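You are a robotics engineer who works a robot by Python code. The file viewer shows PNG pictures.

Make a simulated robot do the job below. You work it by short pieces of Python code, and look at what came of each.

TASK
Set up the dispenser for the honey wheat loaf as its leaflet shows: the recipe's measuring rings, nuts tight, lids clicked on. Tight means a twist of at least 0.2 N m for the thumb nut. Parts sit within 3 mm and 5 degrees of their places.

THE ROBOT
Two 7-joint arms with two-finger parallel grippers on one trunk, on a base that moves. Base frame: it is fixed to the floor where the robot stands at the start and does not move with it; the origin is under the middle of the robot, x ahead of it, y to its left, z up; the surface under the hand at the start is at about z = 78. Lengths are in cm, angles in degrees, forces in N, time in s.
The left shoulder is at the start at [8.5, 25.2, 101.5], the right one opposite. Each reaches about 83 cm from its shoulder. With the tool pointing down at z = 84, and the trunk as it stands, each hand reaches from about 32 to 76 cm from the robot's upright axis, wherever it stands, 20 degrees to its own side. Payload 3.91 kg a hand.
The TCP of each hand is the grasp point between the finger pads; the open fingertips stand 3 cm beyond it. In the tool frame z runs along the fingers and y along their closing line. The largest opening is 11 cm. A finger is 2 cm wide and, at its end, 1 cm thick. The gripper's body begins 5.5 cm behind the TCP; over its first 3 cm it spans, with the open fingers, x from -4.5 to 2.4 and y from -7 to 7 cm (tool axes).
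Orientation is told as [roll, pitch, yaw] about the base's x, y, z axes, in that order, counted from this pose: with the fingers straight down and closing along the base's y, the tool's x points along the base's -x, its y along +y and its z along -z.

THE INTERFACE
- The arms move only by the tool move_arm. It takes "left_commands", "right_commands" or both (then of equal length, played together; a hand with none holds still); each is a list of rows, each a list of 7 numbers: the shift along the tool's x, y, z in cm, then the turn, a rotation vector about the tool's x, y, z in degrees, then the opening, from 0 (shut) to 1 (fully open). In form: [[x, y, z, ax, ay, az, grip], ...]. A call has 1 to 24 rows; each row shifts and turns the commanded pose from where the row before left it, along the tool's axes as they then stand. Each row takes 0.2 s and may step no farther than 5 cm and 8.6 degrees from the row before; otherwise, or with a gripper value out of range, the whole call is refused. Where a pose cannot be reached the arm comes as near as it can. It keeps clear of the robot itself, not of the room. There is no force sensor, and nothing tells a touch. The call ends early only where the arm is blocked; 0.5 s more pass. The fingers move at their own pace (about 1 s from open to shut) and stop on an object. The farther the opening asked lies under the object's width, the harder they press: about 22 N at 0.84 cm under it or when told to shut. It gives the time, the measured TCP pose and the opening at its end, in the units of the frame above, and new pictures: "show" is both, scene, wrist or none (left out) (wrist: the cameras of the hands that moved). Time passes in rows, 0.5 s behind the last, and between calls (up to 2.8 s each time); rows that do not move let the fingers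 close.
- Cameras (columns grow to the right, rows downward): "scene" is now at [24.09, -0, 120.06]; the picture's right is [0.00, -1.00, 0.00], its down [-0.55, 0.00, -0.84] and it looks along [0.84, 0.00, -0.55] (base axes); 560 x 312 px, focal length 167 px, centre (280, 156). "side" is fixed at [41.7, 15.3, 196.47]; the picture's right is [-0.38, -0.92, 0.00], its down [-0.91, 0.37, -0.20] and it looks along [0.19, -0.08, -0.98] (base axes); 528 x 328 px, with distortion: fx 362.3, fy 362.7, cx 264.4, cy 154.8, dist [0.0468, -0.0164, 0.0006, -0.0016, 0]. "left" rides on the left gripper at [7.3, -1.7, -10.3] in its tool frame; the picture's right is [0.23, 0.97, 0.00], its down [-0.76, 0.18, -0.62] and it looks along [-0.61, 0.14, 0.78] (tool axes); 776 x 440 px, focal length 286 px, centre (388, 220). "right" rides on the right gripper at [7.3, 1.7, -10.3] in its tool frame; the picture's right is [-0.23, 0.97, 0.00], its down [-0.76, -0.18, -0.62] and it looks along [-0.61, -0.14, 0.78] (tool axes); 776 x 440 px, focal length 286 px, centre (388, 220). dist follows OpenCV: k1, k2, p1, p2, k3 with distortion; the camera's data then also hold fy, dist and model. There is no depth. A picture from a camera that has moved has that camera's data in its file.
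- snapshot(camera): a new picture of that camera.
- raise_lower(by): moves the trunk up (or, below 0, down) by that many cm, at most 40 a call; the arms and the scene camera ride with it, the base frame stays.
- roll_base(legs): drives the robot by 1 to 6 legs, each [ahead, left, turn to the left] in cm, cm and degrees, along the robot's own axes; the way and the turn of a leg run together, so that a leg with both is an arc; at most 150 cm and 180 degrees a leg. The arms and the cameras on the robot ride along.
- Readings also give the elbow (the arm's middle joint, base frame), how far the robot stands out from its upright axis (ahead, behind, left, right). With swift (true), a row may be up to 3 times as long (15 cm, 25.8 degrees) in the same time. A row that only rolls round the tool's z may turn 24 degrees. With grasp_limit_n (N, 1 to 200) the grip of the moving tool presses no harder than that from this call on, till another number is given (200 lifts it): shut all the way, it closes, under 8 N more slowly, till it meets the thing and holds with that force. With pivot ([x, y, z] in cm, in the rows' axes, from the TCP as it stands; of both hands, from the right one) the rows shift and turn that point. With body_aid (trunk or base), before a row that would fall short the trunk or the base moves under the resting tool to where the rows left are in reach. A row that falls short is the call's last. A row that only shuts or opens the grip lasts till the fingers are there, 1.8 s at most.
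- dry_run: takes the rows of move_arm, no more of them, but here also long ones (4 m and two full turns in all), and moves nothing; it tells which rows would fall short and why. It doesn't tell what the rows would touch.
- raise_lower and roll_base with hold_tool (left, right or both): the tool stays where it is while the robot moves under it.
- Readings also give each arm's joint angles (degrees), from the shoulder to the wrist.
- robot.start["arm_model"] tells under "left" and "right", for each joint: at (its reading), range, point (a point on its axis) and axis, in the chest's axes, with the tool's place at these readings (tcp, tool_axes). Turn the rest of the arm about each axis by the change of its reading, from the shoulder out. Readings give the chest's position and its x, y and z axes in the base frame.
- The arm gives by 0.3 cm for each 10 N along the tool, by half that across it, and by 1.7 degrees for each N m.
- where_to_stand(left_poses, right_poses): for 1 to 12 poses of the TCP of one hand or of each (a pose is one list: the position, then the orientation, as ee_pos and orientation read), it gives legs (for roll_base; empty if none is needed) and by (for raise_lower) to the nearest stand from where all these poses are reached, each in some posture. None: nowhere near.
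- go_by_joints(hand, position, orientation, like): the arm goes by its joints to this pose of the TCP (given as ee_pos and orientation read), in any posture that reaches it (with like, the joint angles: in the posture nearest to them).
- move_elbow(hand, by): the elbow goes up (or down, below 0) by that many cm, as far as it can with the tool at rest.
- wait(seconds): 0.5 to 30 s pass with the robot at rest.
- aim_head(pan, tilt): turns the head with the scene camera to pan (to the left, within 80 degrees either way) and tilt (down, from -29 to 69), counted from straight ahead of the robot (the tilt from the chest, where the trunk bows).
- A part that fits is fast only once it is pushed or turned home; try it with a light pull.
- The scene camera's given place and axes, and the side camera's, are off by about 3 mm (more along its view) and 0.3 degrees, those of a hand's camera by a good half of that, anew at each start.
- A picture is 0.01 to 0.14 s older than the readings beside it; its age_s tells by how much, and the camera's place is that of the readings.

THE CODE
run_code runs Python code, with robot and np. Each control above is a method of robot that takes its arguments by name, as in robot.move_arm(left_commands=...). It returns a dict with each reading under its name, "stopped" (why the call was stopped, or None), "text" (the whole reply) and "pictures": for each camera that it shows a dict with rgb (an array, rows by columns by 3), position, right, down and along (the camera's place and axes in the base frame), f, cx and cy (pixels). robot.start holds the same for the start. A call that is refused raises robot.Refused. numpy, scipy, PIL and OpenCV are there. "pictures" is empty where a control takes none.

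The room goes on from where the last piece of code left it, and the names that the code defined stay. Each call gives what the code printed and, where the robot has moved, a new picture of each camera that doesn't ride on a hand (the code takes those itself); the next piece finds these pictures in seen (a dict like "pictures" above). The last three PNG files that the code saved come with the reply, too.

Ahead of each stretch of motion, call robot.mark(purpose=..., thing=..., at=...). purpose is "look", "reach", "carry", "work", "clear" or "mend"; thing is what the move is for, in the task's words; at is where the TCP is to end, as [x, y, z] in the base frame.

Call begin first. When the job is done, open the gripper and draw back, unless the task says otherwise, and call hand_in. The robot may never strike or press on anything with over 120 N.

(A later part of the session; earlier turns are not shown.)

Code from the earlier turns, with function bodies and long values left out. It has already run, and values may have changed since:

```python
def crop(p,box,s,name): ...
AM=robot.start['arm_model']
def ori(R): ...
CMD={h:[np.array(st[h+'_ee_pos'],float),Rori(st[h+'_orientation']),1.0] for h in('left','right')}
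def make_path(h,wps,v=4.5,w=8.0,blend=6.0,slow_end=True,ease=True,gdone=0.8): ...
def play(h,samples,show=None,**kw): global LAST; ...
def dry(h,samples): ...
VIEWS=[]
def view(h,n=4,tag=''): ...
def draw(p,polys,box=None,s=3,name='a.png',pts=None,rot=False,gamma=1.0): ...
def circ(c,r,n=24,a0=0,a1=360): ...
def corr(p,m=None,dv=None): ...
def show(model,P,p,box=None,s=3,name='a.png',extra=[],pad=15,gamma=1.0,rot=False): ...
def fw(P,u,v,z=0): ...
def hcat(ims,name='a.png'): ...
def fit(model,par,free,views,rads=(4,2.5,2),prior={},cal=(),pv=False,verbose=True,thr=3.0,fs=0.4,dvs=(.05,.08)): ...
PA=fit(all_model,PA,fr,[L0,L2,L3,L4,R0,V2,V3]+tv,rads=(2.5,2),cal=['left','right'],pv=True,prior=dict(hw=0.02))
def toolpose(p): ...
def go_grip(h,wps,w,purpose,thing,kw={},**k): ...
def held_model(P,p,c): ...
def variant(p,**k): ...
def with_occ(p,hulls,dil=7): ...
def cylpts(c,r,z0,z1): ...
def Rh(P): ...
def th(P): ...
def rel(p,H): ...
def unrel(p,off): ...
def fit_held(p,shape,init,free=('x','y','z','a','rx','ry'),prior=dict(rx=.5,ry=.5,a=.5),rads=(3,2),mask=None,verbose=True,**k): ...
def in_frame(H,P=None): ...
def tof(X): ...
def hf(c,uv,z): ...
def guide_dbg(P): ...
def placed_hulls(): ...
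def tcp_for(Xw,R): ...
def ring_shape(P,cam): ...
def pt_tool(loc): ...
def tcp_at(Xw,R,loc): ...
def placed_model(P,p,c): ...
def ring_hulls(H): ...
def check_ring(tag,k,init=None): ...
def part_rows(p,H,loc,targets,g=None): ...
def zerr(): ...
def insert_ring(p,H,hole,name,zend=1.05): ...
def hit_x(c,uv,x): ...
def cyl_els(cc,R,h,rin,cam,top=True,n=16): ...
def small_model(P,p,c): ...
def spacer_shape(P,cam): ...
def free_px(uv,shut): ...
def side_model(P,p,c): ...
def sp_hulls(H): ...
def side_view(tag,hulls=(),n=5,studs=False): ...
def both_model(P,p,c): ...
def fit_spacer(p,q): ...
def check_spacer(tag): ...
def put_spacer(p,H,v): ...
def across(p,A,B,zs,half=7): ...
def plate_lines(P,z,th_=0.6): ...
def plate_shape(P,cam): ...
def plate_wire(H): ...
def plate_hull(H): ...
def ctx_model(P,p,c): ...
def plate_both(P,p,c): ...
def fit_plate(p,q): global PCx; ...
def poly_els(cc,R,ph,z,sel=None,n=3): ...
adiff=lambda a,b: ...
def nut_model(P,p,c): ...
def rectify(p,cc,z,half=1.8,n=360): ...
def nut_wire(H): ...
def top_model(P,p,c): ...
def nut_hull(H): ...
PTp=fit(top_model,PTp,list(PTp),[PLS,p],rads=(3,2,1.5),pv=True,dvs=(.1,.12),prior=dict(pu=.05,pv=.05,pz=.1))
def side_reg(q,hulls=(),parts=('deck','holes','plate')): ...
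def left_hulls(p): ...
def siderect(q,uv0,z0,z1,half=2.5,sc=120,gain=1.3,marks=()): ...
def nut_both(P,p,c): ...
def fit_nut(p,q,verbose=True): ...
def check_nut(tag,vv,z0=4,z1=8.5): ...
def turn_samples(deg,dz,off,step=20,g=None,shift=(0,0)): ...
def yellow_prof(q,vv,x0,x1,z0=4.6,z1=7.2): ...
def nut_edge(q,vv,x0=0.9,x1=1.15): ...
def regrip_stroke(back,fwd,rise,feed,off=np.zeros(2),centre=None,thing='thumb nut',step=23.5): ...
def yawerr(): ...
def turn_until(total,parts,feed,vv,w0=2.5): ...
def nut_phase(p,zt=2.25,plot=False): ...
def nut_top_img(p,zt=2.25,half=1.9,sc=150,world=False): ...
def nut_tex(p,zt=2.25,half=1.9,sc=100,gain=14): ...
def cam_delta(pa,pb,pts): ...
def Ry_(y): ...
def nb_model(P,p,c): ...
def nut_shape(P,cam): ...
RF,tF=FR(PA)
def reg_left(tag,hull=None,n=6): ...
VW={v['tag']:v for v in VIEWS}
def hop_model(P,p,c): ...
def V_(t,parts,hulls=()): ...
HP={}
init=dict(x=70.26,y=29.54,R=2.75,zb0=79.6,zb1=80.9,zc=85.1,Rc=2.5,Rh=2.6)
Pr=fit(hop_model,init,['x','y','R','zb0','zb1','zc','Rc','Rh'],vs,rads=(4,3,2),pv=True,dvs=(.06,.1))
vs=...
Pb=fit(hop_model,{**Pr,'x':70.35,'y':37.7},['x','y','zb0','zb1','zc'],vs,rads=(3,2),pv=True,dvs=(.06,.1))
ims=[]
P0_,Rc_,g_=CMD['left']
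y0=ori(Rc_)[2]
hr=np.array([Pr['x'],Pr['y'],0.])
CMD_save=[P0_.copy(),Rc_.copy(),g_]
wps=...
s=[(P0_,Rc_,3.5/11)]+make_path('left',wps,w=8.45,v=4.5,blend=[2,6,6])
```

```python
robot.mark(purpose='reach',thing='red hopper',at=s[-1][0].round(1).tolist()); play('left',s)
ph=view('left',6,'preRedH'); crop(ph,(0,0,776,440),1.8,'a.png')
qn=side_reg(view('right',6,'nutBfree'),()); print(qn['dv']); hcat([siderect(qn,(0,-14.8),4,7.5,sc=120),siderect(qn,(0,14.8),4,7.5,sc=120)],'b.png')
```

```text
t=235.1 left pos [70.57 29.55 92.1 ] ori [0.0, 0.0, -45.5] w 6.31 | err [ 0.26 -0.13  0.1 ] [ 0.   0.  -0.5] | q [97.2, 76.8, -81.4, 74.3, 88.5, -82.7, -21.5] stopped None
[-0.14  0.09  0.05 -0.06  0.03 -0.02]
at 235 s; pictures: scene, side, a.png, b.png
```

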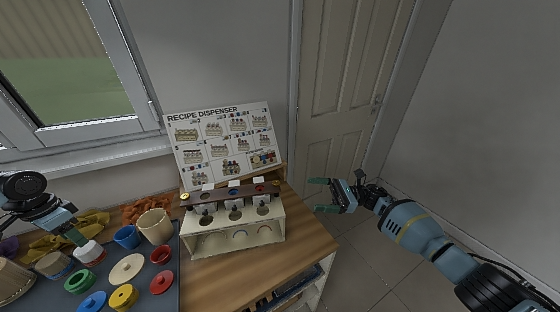

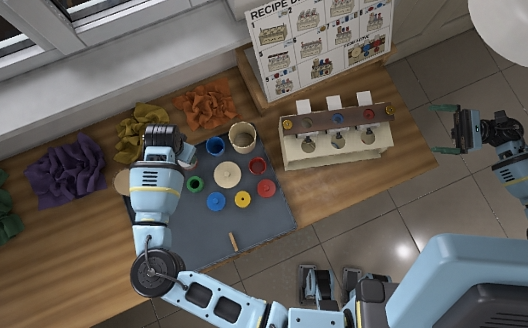

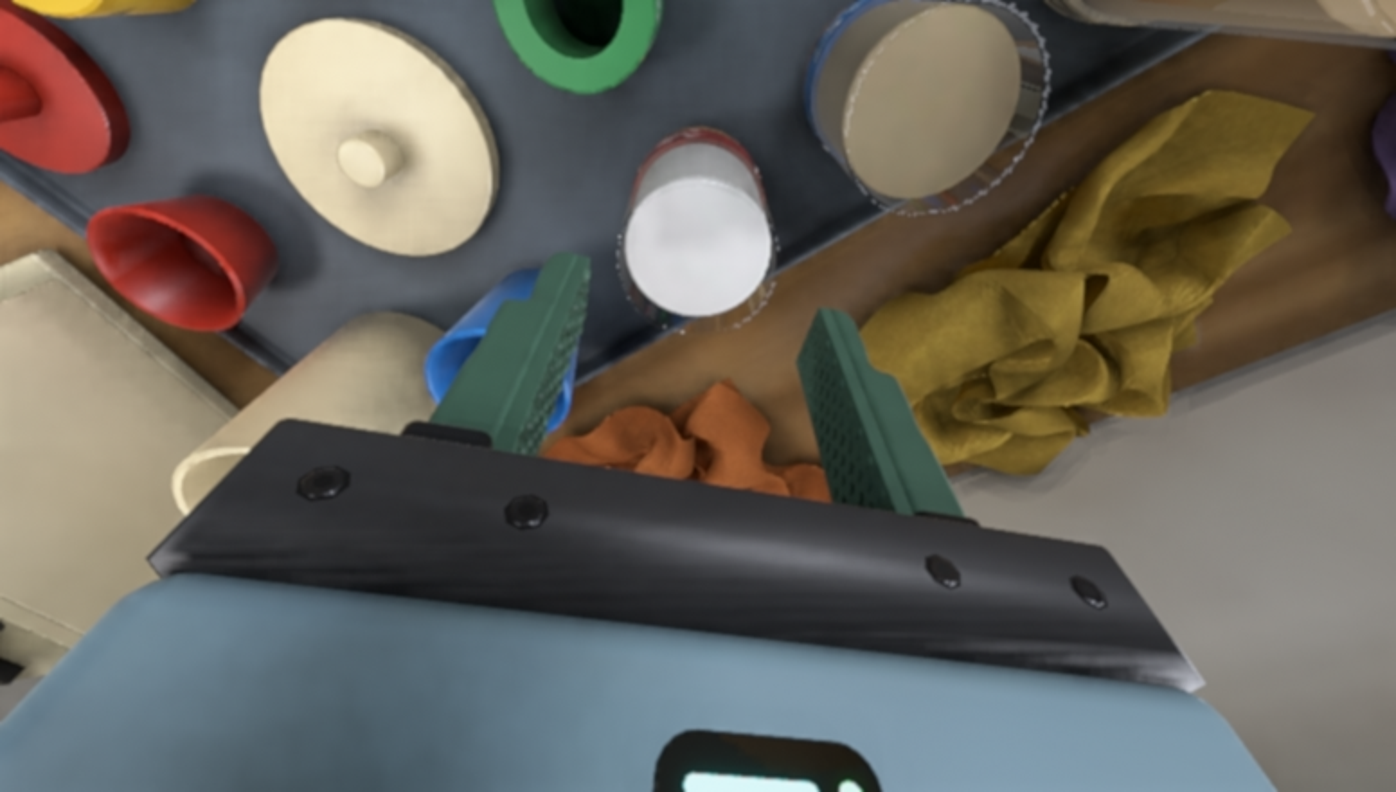

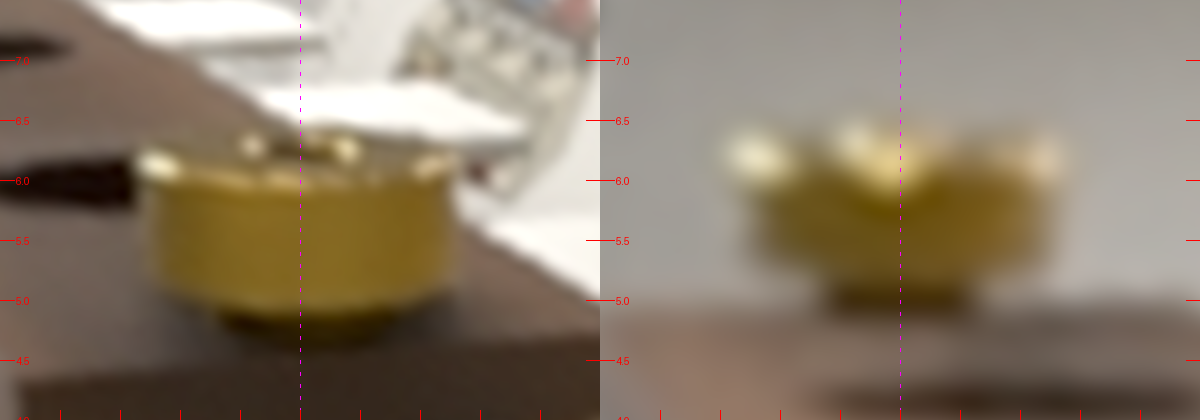

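```python
VW={v['tag']:v for v in VIEWS}
v=V_('preRedH',('c',))
Pr2=fit(hop_model,Pr,['x','y'],[v],rads=(4,2,1.5)); Pb2=fit(hop_model,Pb,['x','y'],[v],rads=(4,2,1.5))
c=corr(v)
draw(c,[circ([P_['x'],P_['y'],z],r,60)[0] for P_ in(Pr2,Pb2) for z,r in((85.15,2.51),(86.38,2.7))],(320,0,600,200),5,'a.png',gamma=0.9)
print('rel to tcp',np.array([Pr2['x'],Pr2['y']])-toolpose(v)[0][:2],toolpose(v)[0])
```

```text
x=70.37(0.02) y=29.40(0.01)
  res [('preRedH', 36, 0.42)]
x=70.29(0.01) y=37.36(0.01)
  res [('preRedH', 24, 0.25)]
rel to tcp [-0.22  0.05] [70.59 29.35 91.93]
at 235 s; pictures: a.png
```

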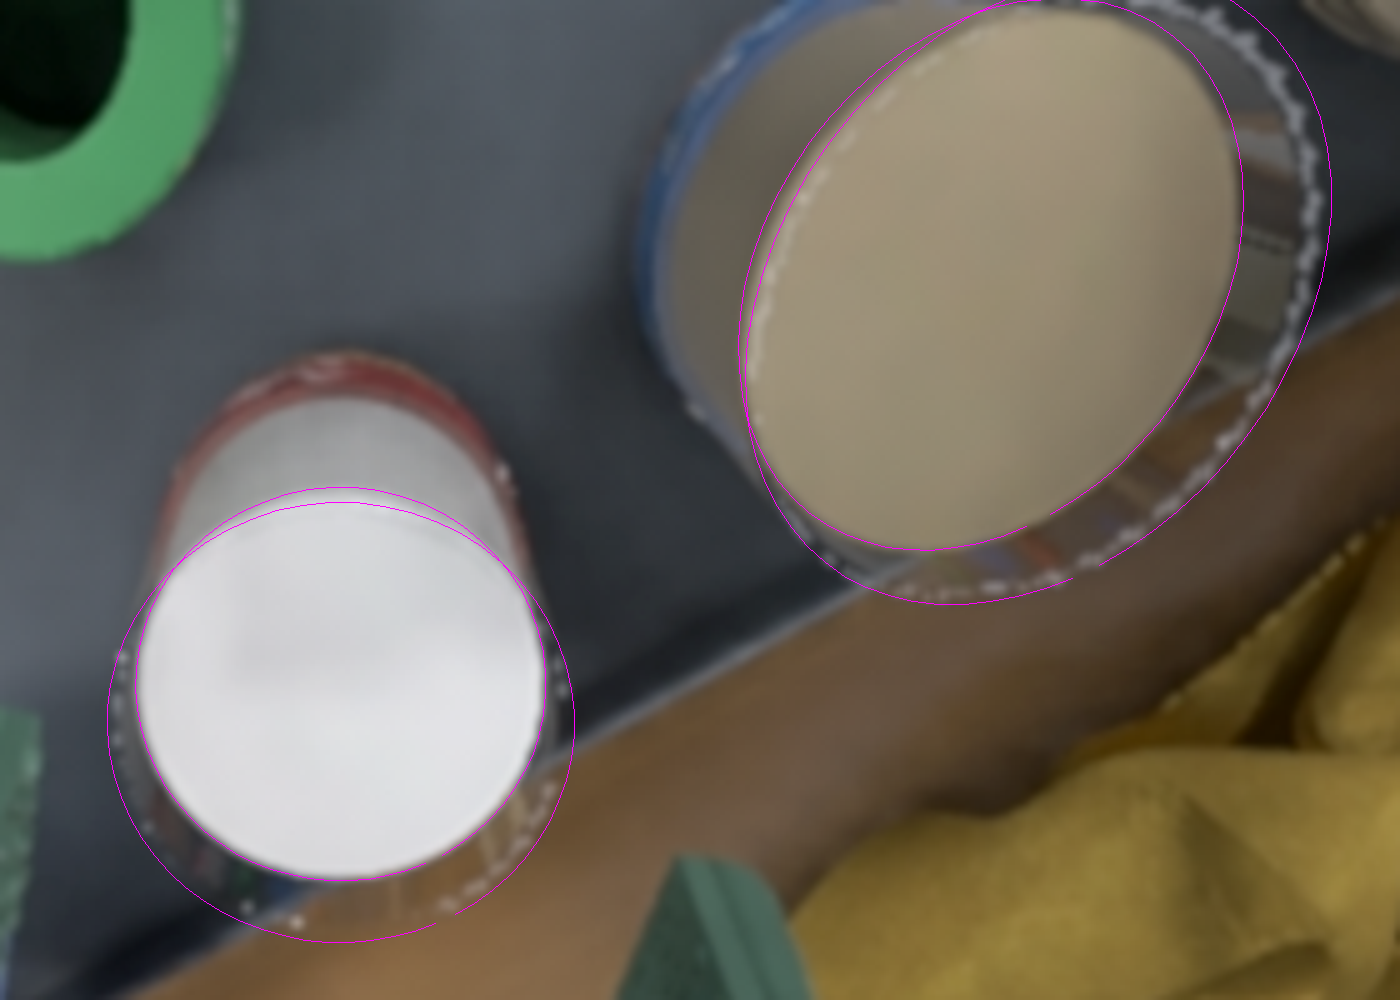

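```python
P1=CMD['left'][0]+[-0.2,0.05,0]
go_grip('left',[(np.array([P1[0],P1[1],89.5]),Ry_(-45),6.3/11),(np.array([P1[0],P1[1],85.7]),Ry_(-45),6.3/11)],4.0,'reach','red hopper',v=2.2,blend=0)
gh=view('left',6,'gripRedH'); crop(gh,(150,0,630,330),3,'a.png')
```

```text
t=236.9 left pos [70.41 29.55 85.76] ori [0.0, 0.0, -45.5] w 5.31 | err [ 0.3  -0.18  0.06] [ 0.   0.  -0.5] | q [90.0, 74.3, -82.7, 71.1, 89.1, -74.1, -22.4] stopped None
at 237 s; pictures: scene, side, a.png
```

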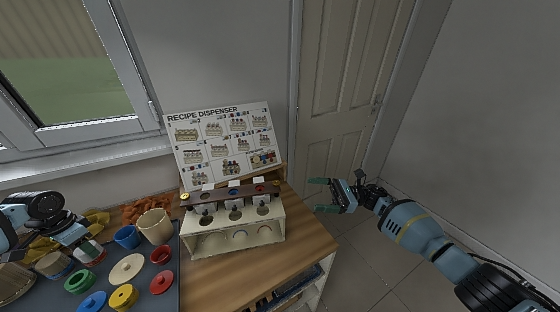

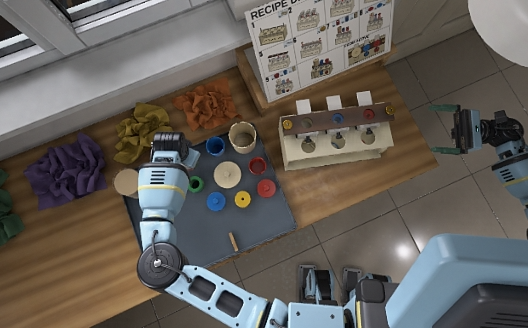

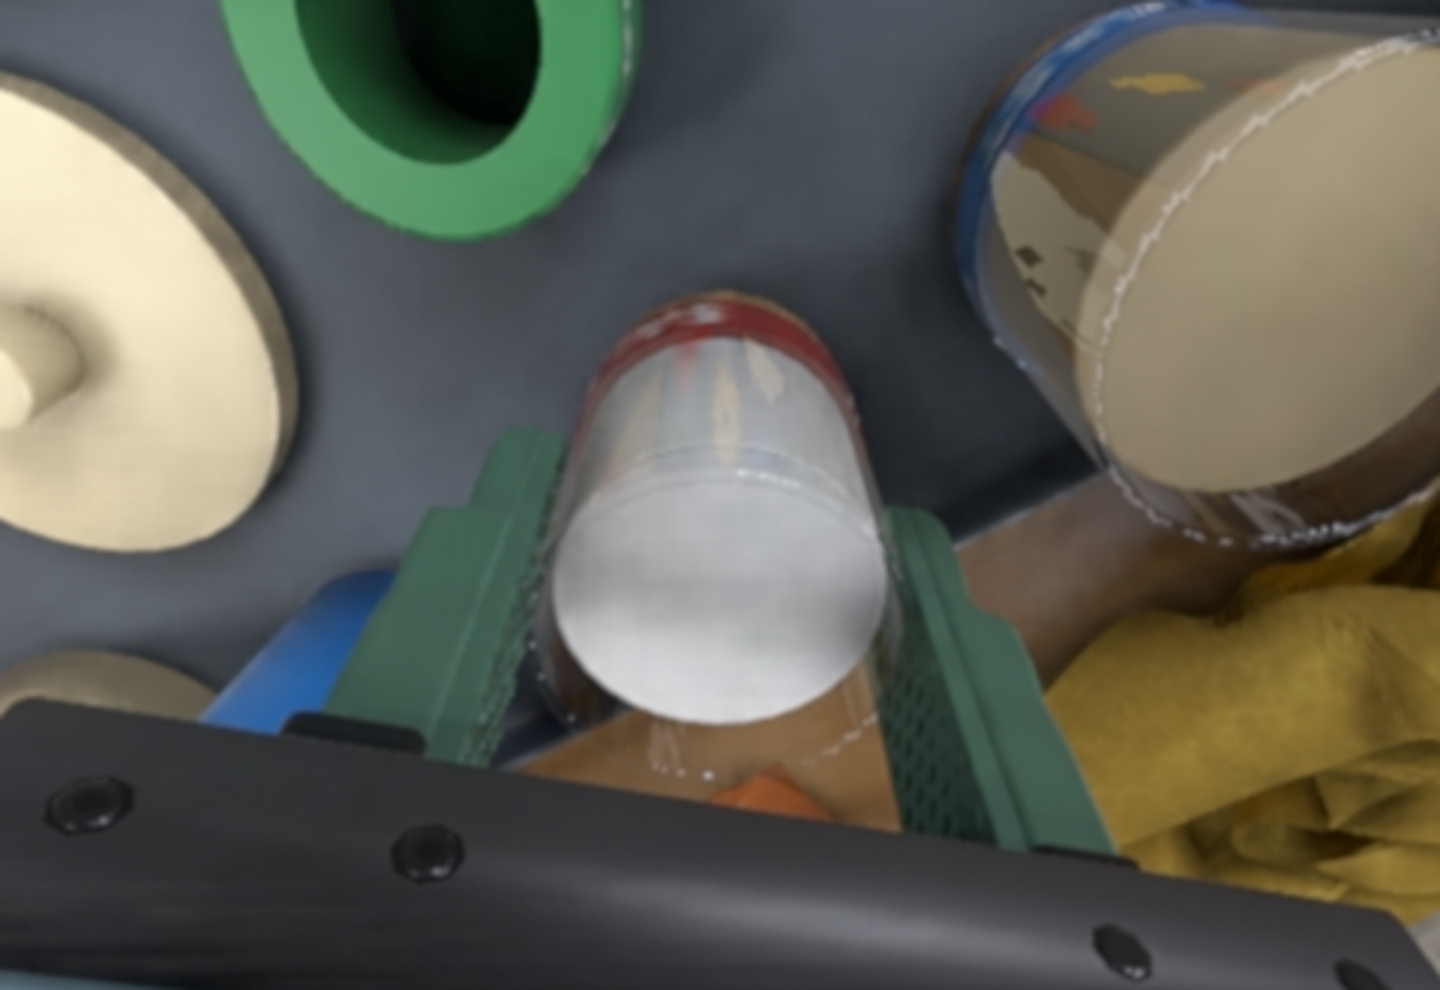

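```python
VW={v['tag']:v for v in VIEWS}
vs=[V_('preSpA',('b0','b1','c')),V_('gripSpA',('b0','b1','c')),V_('hovNB',('b0','b1','c')),V_('preRedH',('c',))]
Pr3=fit(hop_model,{**Pr,'R':2.7},['x','y','zb0','zb1','zc','Rc'],vs,rads=(2,1.5),pv=True,dvs=(.1,.1))
HS=dict(R=2.7,b1=Pr3['zb1']-Pr3['zb0'],c=Pr3['zc']-Pr3['zb0'],Rc=2.51)
def hop_shape(P,cam):
    a=np.degrees(np.arctan2(cam[1],cam[0]))
    return [circ([0,0,HS['c']],HS['Rc'],20,a+110,a+250),circ([0,0,0],HS['R'],14,a-50,a+50),circ([0,0,HS['b1']],HS['R'],14,a-45,a+45)]
H,g=fit_held(gh,hop_shape,dict(x=70.37,y=29.45,z=Pr3['zb0'],rx=0.,ry=0.,a=0.),free=('x','y'),rads=(3,2,1.5))
OFF=rel(gh,H); print(OFF[0],HS); show(held_model,H,g,(310,80,470,270),5,'a.png',gamma=0.9)
```

```text
x=70.53(0.10) y=29.49(0.08) zb0=79.26(0.13) zb1=80.88(0.12) zc=85.00(0.09) Rc=2.53(0.02)
  res [('preSpA', 48, 0.12), ('gripSpA', 44, 0.2), ('hovNB', 65, 0.15), ('preRedH', 17, 0.16)]
  dv [[0.04, -0.14, 0.01, 0.05, 0.03, 0.06], [-0.04, 0.03, 0.07, -0.0, 0.02, 0.01], [-0.06, -0.05, -0.11, 0.06, -0.04, 0.02], [0.12, 0.06, -0.05, -0.02, 0.04, 0.01]]
x=70.29(0.01) y=29.50(0.01)
  res [('gripRedH', 43, 0.37)]
[ 0.08 -0.01  6.28] {'R': 2.7, 'b1': np.float64(1.6140516193226944), 'c': np.float64(5.742355709626452), 'Rc': 2.51}
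at 237 s; pictures: a.png
```

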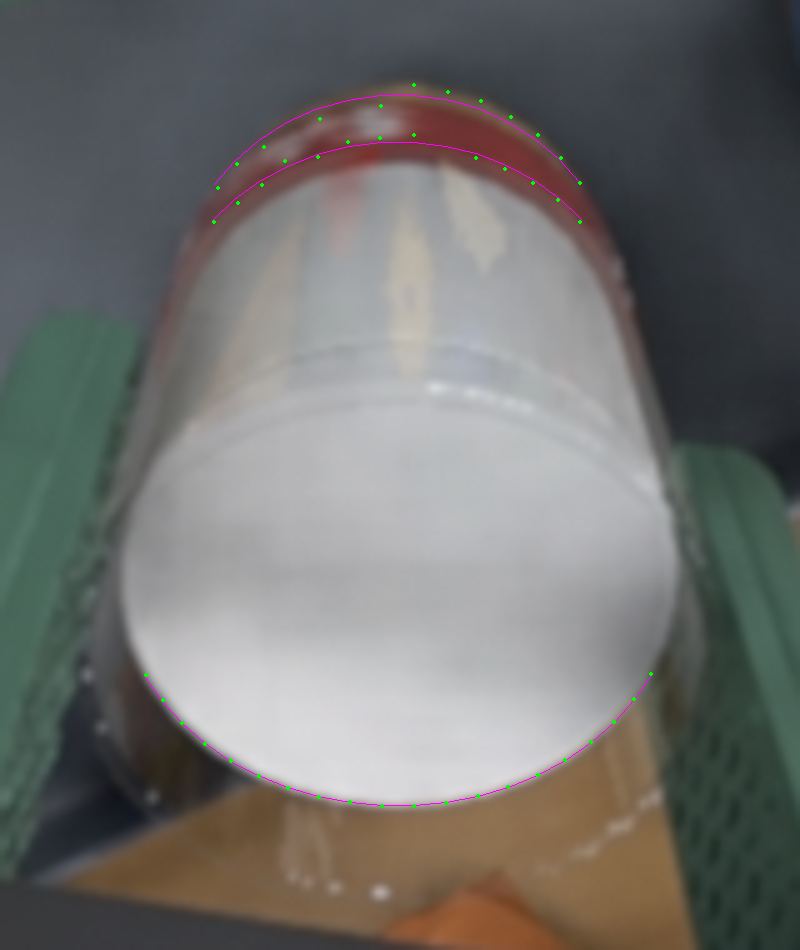

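```python
def hop_shape(P,cam):
    a=np.degrees(np.arctan2(cam[1],cam[0]))
    return [circ([0,0,HS['c']],HS['Rc'],24,a+100,a+260),circ([0,0,0],HS['R'],14,a-50,a+50),circ([0,0,HS['b1']],HS['Rc'],14,a-45,a+45)]
def hop_hull(H): return [cylpts([0,0],HS['R']+0.05,-1.0,HS['c']+1.3)@Rh(H).T+th(H)]
Rn=Ry_(-59); P0_=CMD['left'][0]
tgt=fw(PA,0,-9,6.5)-Rn@OFF[0]; print(tgt)
wps=[(P0_+[0,0,9],Ry_(-45),None),(np.array([68.3,15,106.0]),Ry_(-50),None),(np.array([64.5,-5,107.6]),Ry_(-55),None),(tgt+[0,0,2.6],Rn,None),(tgt,Rn,None)]
s=make_path('left',wps,v=[2.6,3.8,3.8,3.8,1.4],blend=[5,6,6,2.0]); dry('left',s)
for x in s: print(x[0].round(1),round(ori(x[1])[2]),tof(x[0]-[0,0,7.2]).round(1))
```

```text
[ 59.72 -25.06 104.36]
22 rows; every row is in reach
[70.1 29.7 87.1] -45 [ -3.4  46.6 -11.7]
[70.1 29.7 89.7] -45 [-3.4 46.6 -9.1]
[70.1 29.5 92.3] -45 [-3.3 46.4 -6.5]
[70.  28.5 94.8] -45 [-3.2 45.3 -4. ]
[69.6 26.  97.6] -46 [-2.9 42.8 -1.2]
[69.3 23.  99.9] -47 [-2.5 39.9  1.1]
[ 68.9  20.  102.2] -48 [-2.1 36.9  3.4]
[ 68.5  16.9 104.2] -49 [-1.8 33.7  5.5]
[ 68.   13.4 105.7] -50 [-1.4 30.3  6.9]
[ 67.3   9.8 106.4] -51 [-1.2 26.6  7.6]
[ 66.6   6.1 106.7] -52 [-0.9 22.8  7.9]
[ 65.9   2.4 107. ] -53 [-0.7 19.1  8.2]
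[ 65.2  -1.3 107.3] -54 [-0.5 15.3  8.5]
[ 64.4  -5.  107.4] -55 [-0.3 11.5  8.7]
[ 63.6  -8.7 107.5] -56 [-0.2  7.7  8.7]
[ 62.7 -12.4 107.4] -56 [-0.1  4.   8.6]
[ 61.9 -16.1 107.2] -57 [-0.1  0.2  8.5]
[ 61.  -19.7 107.1] -58 [-0.  -3.6  8.3]
[ 60.1 -23.4 107. ] -59 [ 0.  -7.4  8.2]
[ 59.7 -25.  105.9] -59 [ 0.1 -9.   7.1]
[ 59.7 -25.1 104.8] -59 [ 0.1 -9.1  6.1]
[ 59.7 -25.1 104.4] -59 [ 0.1 -9.1  5.6]
at 237 s; pictures: scene, side
```

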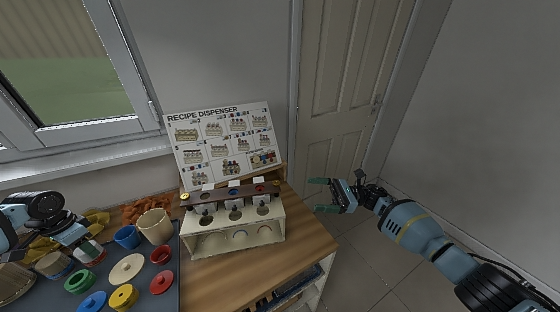

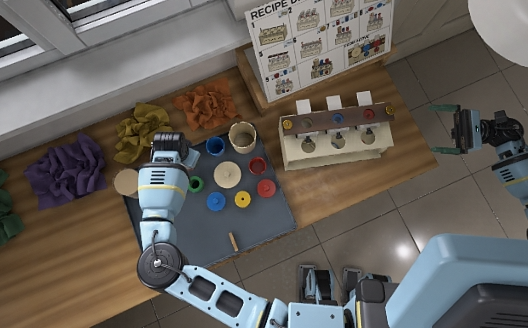

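```python
robot.mark(purpose='carry',thing='red hopper',at=s[-1][0].round(1).tolist()); play('left',s)
p=reg_left('hovRedH',hop_hull); print(p['dv'])
H,g=fit_held(p,hop_shape,unrel(p,OFF),free=('x','y'),rads=(2,1.5)); print(in_frame(H),rel(p,H)[0])
q=side_reg(view('right',6,'hovRedHR'),left_hulls(p)+hop_hull(H)); print(q['dv'])
show(held_model,H,g,(200,0,600,300),3,'a.png',gamma=0.8,extra=[e[0] for e in top_model(PTp,p,corr(p))])
siderect(q,(0,-9),3.5,14.5,half=4.5,sc=90).save('b.png')
```

```text
t=241.7 left pos [ 59.62 -24.98 104.25] ori [0.1, 0.1, -59.2] w 5.31 | err [-0.1   0.08 -0.11] [ 0.14 -0.03 -0.2 ] | q [114.1, 11.2, -80.9, 60.9, 86.5, -98.9, 17.0] stopped None
[-0.01 -0.06 -0.06  0.07 -0.07  0.1 ]
x=59.44(0.01) y=-24.95(0.01)
  res [('hovRedH', 43, 0.29)]
(array([-0.23, -9.02,  6.34]), array([ 0.16, -0.08,  0.41])) [ 0.05 -0.01  6.28]
[-0.12  0.08  0.09 -0.08 -0.02  0.01]
at 242 s; pictures: scene, side, a.png, b.png
```

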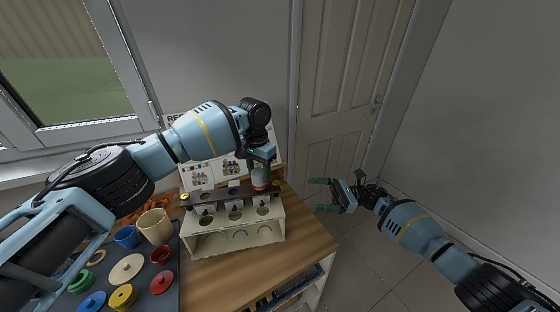

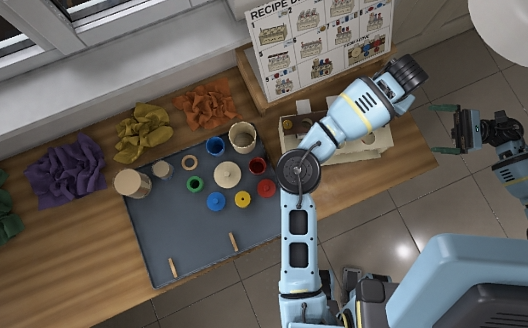

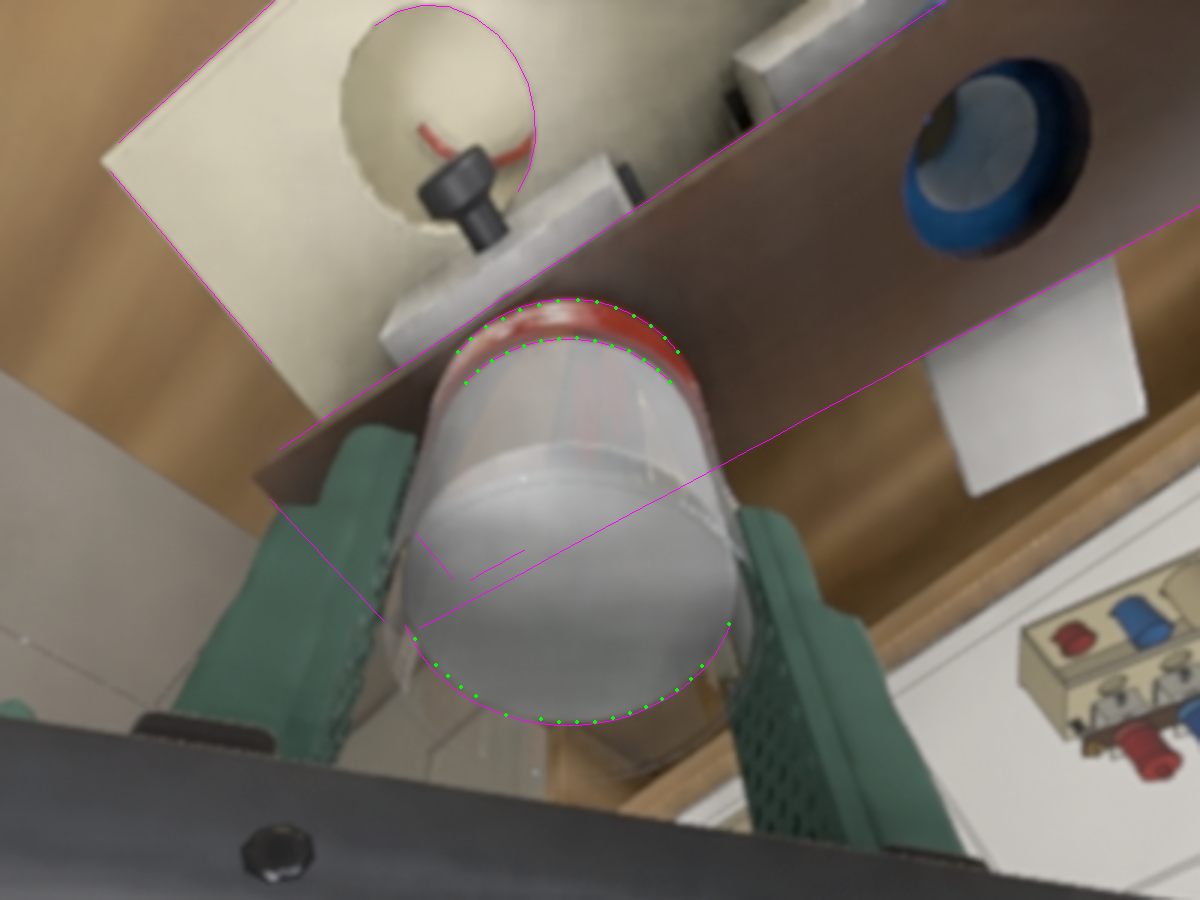

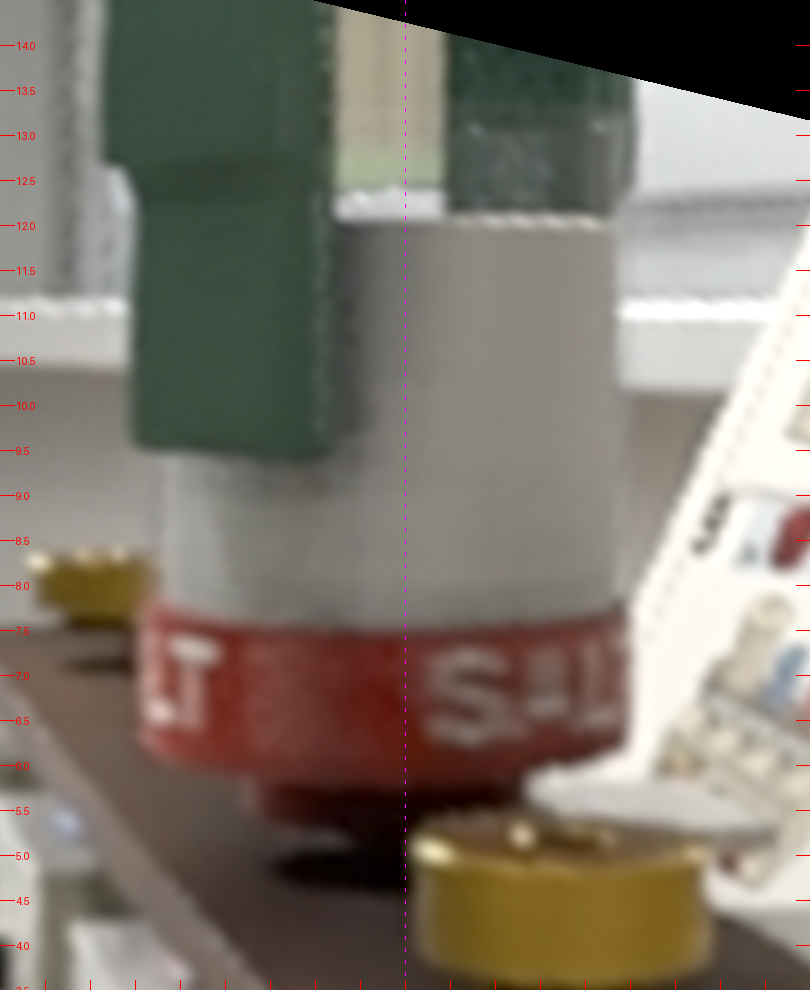

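```python
HS['R']=2.73
def step_to(dFr,purpose,thing,parts=(0.6,1.0),lat_first=True,R=None):
    P1=CMD['left'][0].copy(); R=CMD['left'][1] if R is None else R; d=RF@np.array(dFr,float); s=[]
    for f in parts: s.append((P1+np.array([d[0],d[1],0])*(1 if lat_first else f)+np.array([0,0,d[2]*f]),R,CMD['left'][2]))
    robot.mark(purpose=purpose,thing=thing,at=s[-1][0].round(1).tolist()); play('left',s)
def hop_look(tag,vv,z0=3.5,z1=9.5,half=4.0):
    global p,q,H
    p=reg_left(tag,hop_hull); H,g=fit_held(p,hop_shape,unrel(p,OFF),free=('x','y'),rads=(2,1.5),verbose=False); print(in_frame(H),rel(p,H)[0],'zerr',round(zerr(),2))
    q=side_reg(view('right',6,tag+'R'),left_hulls(p)+hop_hull(H))
    hcat([show(held_model,H,g,(280,30,500,270),2.6,None,gamma=0.8,extra=[e[0] for e in top_model(PTp,p,corr(p))]),siderect(q,(0,vv),z0,z1,half=half,sc=400/half)])
step_to([0.23,0.02,-0.45],'carry','red hopper')
hop_look('hovRedH2',-9)
```

```text
t=242.6 left pos [ 59.86 -25.09 103.64] ori [0.0, 0.1, -59.2] w 5.31 | err [-0.08  0.01 -0.27] [ 0.09  0.05 -0.2 ] | q [113.7, 10.9, -81.0, 60.2, 86.2, -98.5, 16.5] stopped None
(array([-0.03, -9.07,  5.9 ]), array([ 0.29, -0.03,  0.47])) [ 0.04 -0.04  6.28] zerr -0.27
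at 243 s; pictures: scene, side, a.png
```

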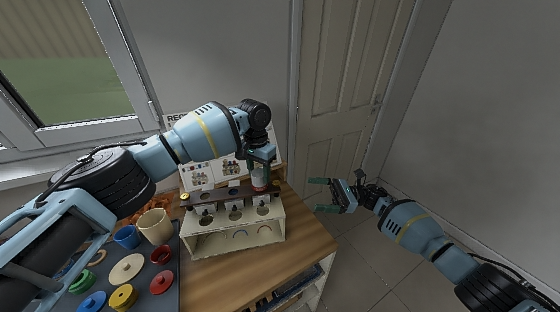

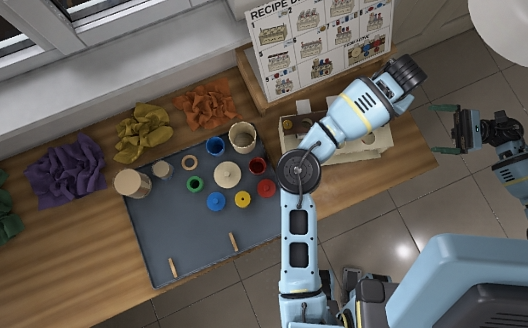

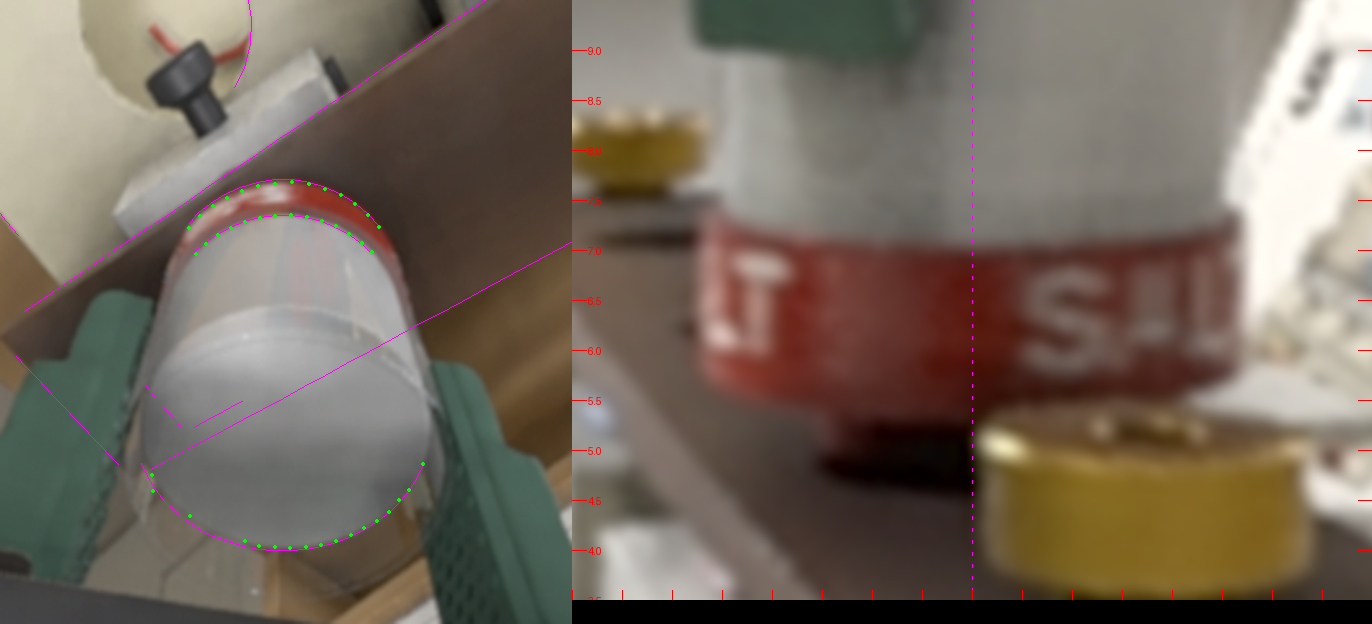

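```python
step_to([0.01,0.07,-0.85],'carry','red hopper',parts=(0.15,0.6,1.0))
hop_look('inRedH',-9)
```

```text
t=243.4 left pos [ 59.81 -25.16 102.94] ori [0.0, 0.2, -59.3] w 5.31 | err [-0.16 -0.13 -0.12] [ 0.17  0.1  -0.3 ] | q [113.0, 11.1, -81.1, 60.5, 85.7, -98.0, 16.5] stopped None
(array([-0.01, -8.98,  5.1 ]), array([0.26, 0.07, 0.46])) [ 0.05 -0.02  6.28] zerr -0.12
at 243 s; pictures: scene, side, a.png
```

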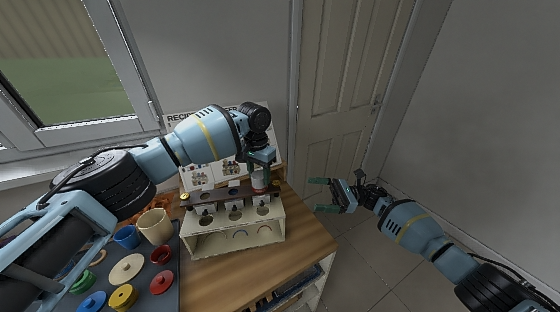

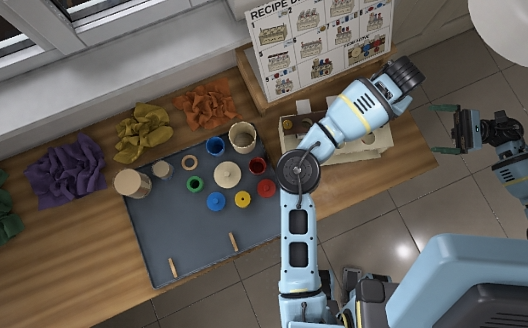

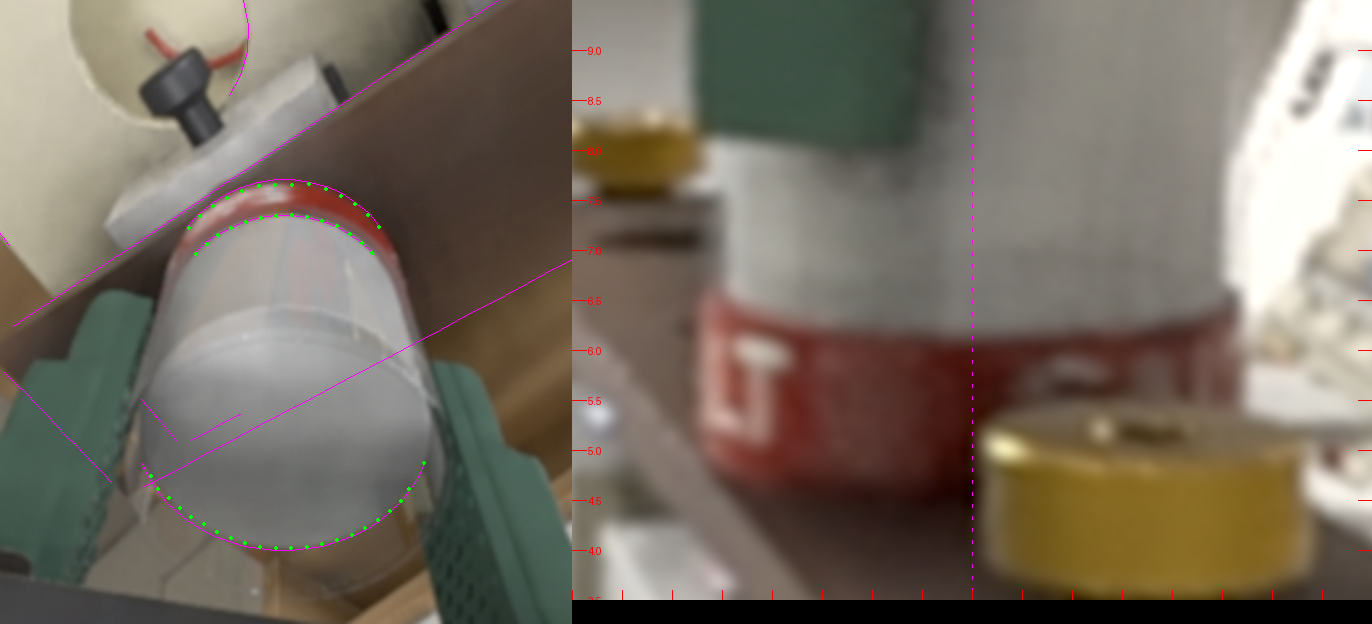

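```python
zfree=CMD['left'][0][2]
step_to([0,0,-0.85],'work','red hopper',parts=(0.5,1.0))
hop_look('dnRedH',-9)
```

```text
t=244.0 left pos [ 59.91 -25.03 102.84] ori [0.0, 0.0, -59.3] w 5.31 | err [-0.06  0.    0.63] [ 0.   0.  -0.3] | q [112.7, 11.1, -81.0, 60.4, 85.5, -97.7, 16.4] stopped None
(array([-0.  , -8.99,  4.96]), array([0.07, 0.05, 0.47])) [ 0.05 -0.03  6.28] zerr 0.63
at 244 s; pictures: scene, side, a.png
```

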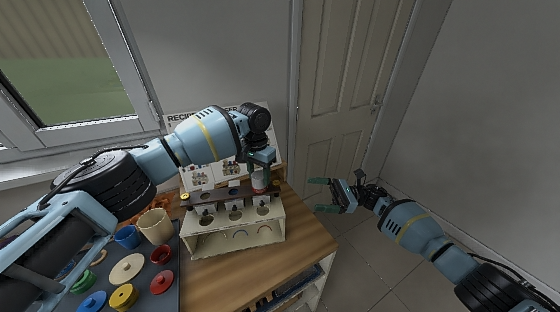

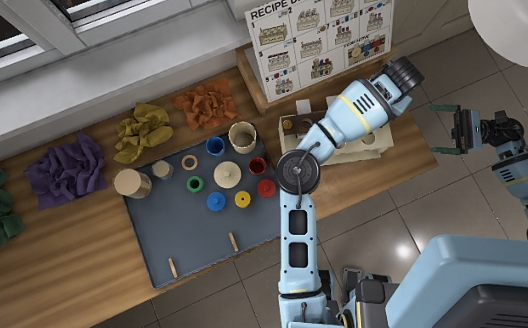

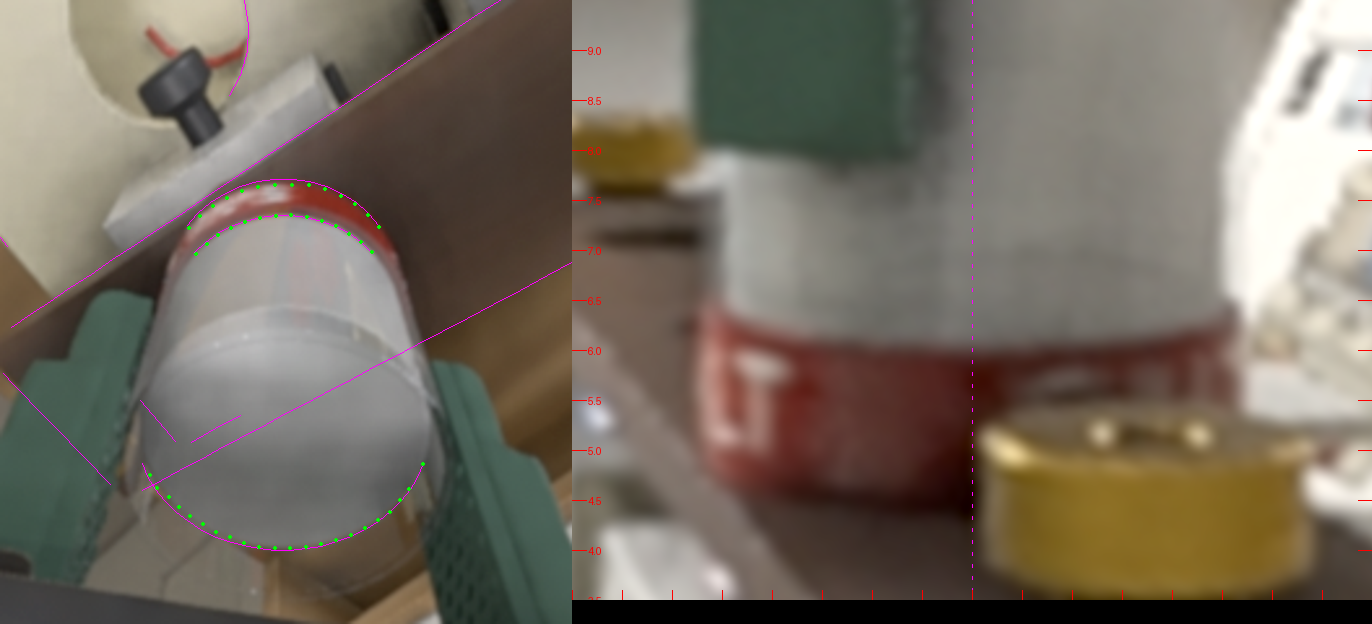

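```python
step_to([0,0,1.02],'work','red hopper',parts=(0.6,1.0))
hop_look('pullRedH',-9)
```

```text
t=244.8 left pos [ 59.85 -25.04 103.21] ori [0.0, 0.2, -59.2] w 5.31 | err [-0.12 -0.01 -0.02] [ 0.17  0.1  -0.2 ] | q [113.0, 11.1, -80.8, 60.4, 85.6, -98.3, 16.5] stopped None
(array([ 0.02, -8.95,  5.33]), array([ 0.19, -0.  ,  0.49])) [ 0.05 -0.    6.28] zerr -0.02
at 245 s; pictures: scene, side, a.png
```

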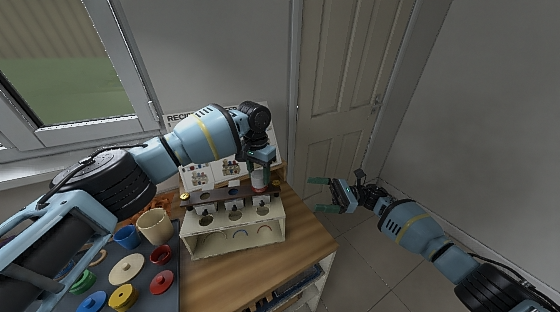

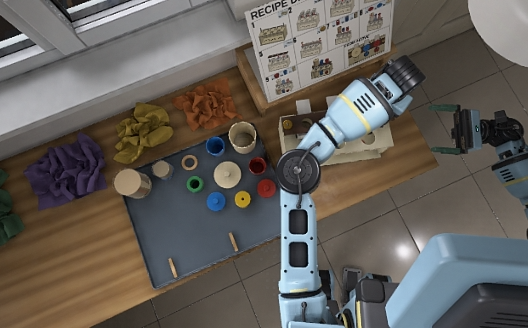

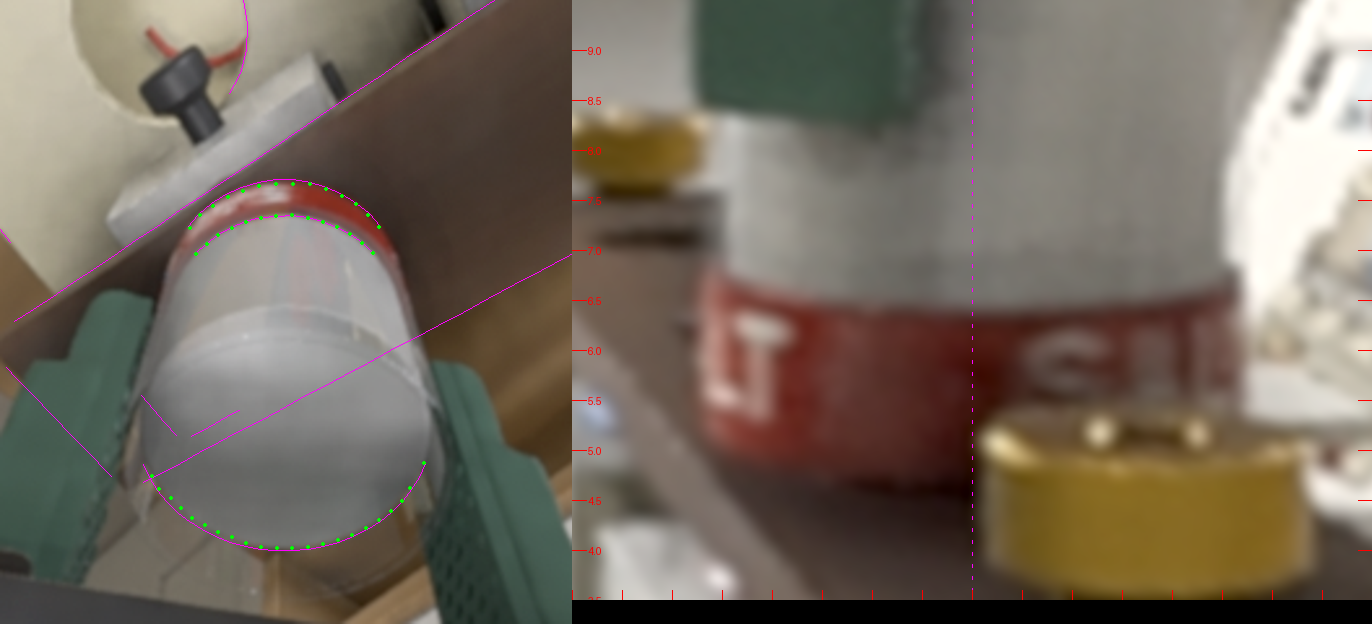

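```python
def release_path(open_w,wps,pre=(),**k):
    """pre: samples before opening; then opening in place; then the path"""
    save=[CMD['left'][0].copy(),CMD['left'][1].copy(),CMD['left'][2]]
    s=list(pre); last=s[-1] if s else save
    s.append((last[0],last[1],open_w/11)); CMD['left']=[last[0],last[1],open_w/11]
    s2=make_path('left',wps,**k); CMD['left']=save
    return s,s2
P1=CMD['left'][0].copy(); g_=CMD['left'][2]
robot.mark(purpose='carry',thing='red hopper',at=(P1+[0,0,-0.55]).round(1).tolist())
play('left',[(P1+[0,0,-0.55],Rn,g_),(P1+[0,0,-0.55],Rn,g_),(P1+[0,0,-0.55],Rn,6.4/11)])
P1=CMD['left'][0].copy(); hb=np.array([70.04,37.68,0])
wps=[(np.array([P1[0],P1[1],108.6]),Rn,6.6/11),(np.array([66,8,106.5]),Ry_(-52),None),(hb+[0,-3,96.5],Ry_(-45),None),(hb+[0,0,92.0],Ry_(-45),None),(hb+[0,0,85.7],Ry_(-45),None)]
s=make_path('left',wps,v=[3.0,4.7,4.7,3.5,2.4],blend=[1.6,8,3,2]); dry('left',s)
for x in s: print(x[0].round(1),round(ori(x[1])[2]))
q=side_reg(view('right',6,'relRedHR'),left_hulls(view('left',2,'x'))); siderect(q,(0,-9),3.5,9.5,half=4,sc=100).save('a.png')
```

```text
t=245.6 left pos [ 59.85 -25.01 102.61] ori [0.0, 0.1, -59.3] w 6.4 | err [-0.12  0.02 -0.07] [ 0.09  0.05 -0.3 ] | q [112.5, 11.2, -80.8, 60.7, 85.2, -97.8, 16.5] stopped None
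21 rows; every row is in reach
[ 60.  -25.  104.3] -59
[ 60.  -25.  107.2] -59
[ 60.5 -21.9 108.4] -58
[ 61.4 -17.4 108.1] -57
[ 62.2 -12.9 107.8] -56
[ 63.   -8.4 107.5] -55
[ 63.8  -3.9 107.3] -55
[ 64.7   0.6 107. ] -54
[ 65.4   5.1 106.5] -53
[ 66.2   9.5 105.6] -52
[ 66.9  13.9 104.3] -50
[ 67.5  18.1 102.7] -49
[ 68.2  22.4 101.1] -48
[68.8 26.6 99.5] -47
[69.5 30.8 97.9] -46
[70.  34.7 95.9] -45
[70.  36.8 93.3] -45
[70.  37.7 90.6] -45
[70.  37.7 88.3] -45
[70.  37.7 86.5] -45
[70.  37.7 85.7] -45
at 246 s; pictures: scene, side, a.png
```

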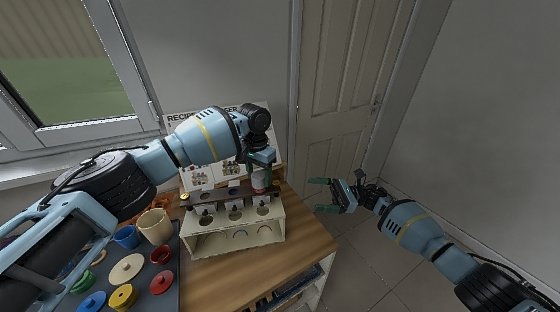

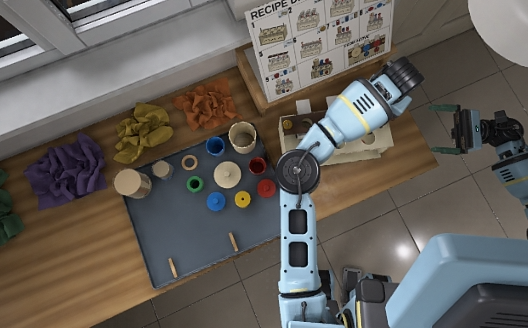

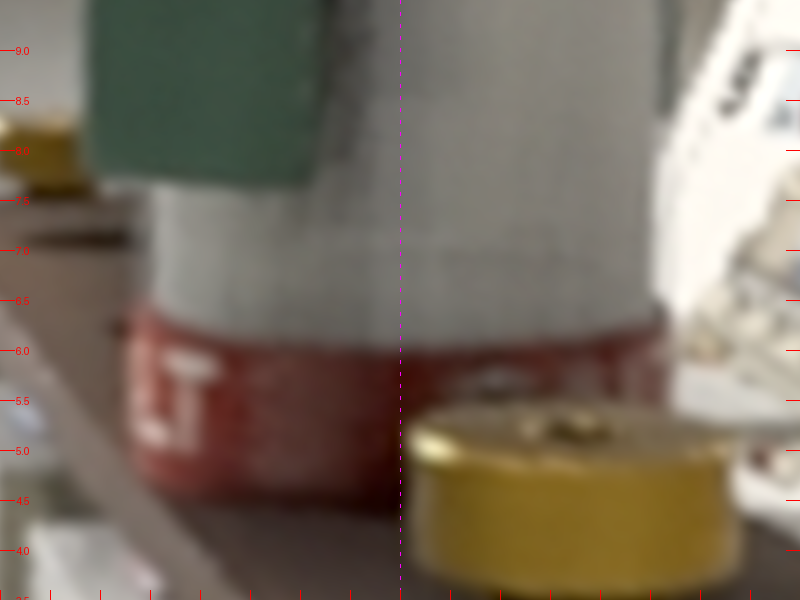

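```python
wps=[(np.array([P1[0],P1[1],109.6]),Rn,6.6/11),(np.array([66,8,107]),Ry_(-52),None),(hb+[0,-2.5,98],Ry_(-45),None),(hb+[0,0,94.0],Ry_(-45),None),(hb+[0,0,85.7],Ry_(-45),None)]
go_grip('left',wps,4.0,'reach','blue hopper',v=[2.8,4.8,4.8,3.5,2.4],blend=[1.5,8,3,2])
gh=view('left',6,'gripBlueH')
H,g=fit_held(gh,hop_shape,unrel(gh,OFF),free=('x','y'),rads=(3,2,1.5)); print(rel(gh,H)[0],toolpose(gh)[0])
show(held_model,H,g,(150,0,776,330),2.2,'a.png',gamma=0.9)
```

```text
t=251.1 left pos [70.31 37.64 85.72] ori [0.0, 0.0, -45.3] w 5.29 | err [ 0.27 -0.04  0.02] [ 0.   0.  -0.3] | q [93.7, 78.0, -89.0, 62.2, 95.0, -72.2, -35.3] stopped None
x=70.29(0.01) y=37.64(0.01)
  res [('gripBlueH', 48, 0.42)]
[-0.07  0.03  6.28] [70.24 37.66 85.65]
at 251 s; pictures: scene, side, a.png
```

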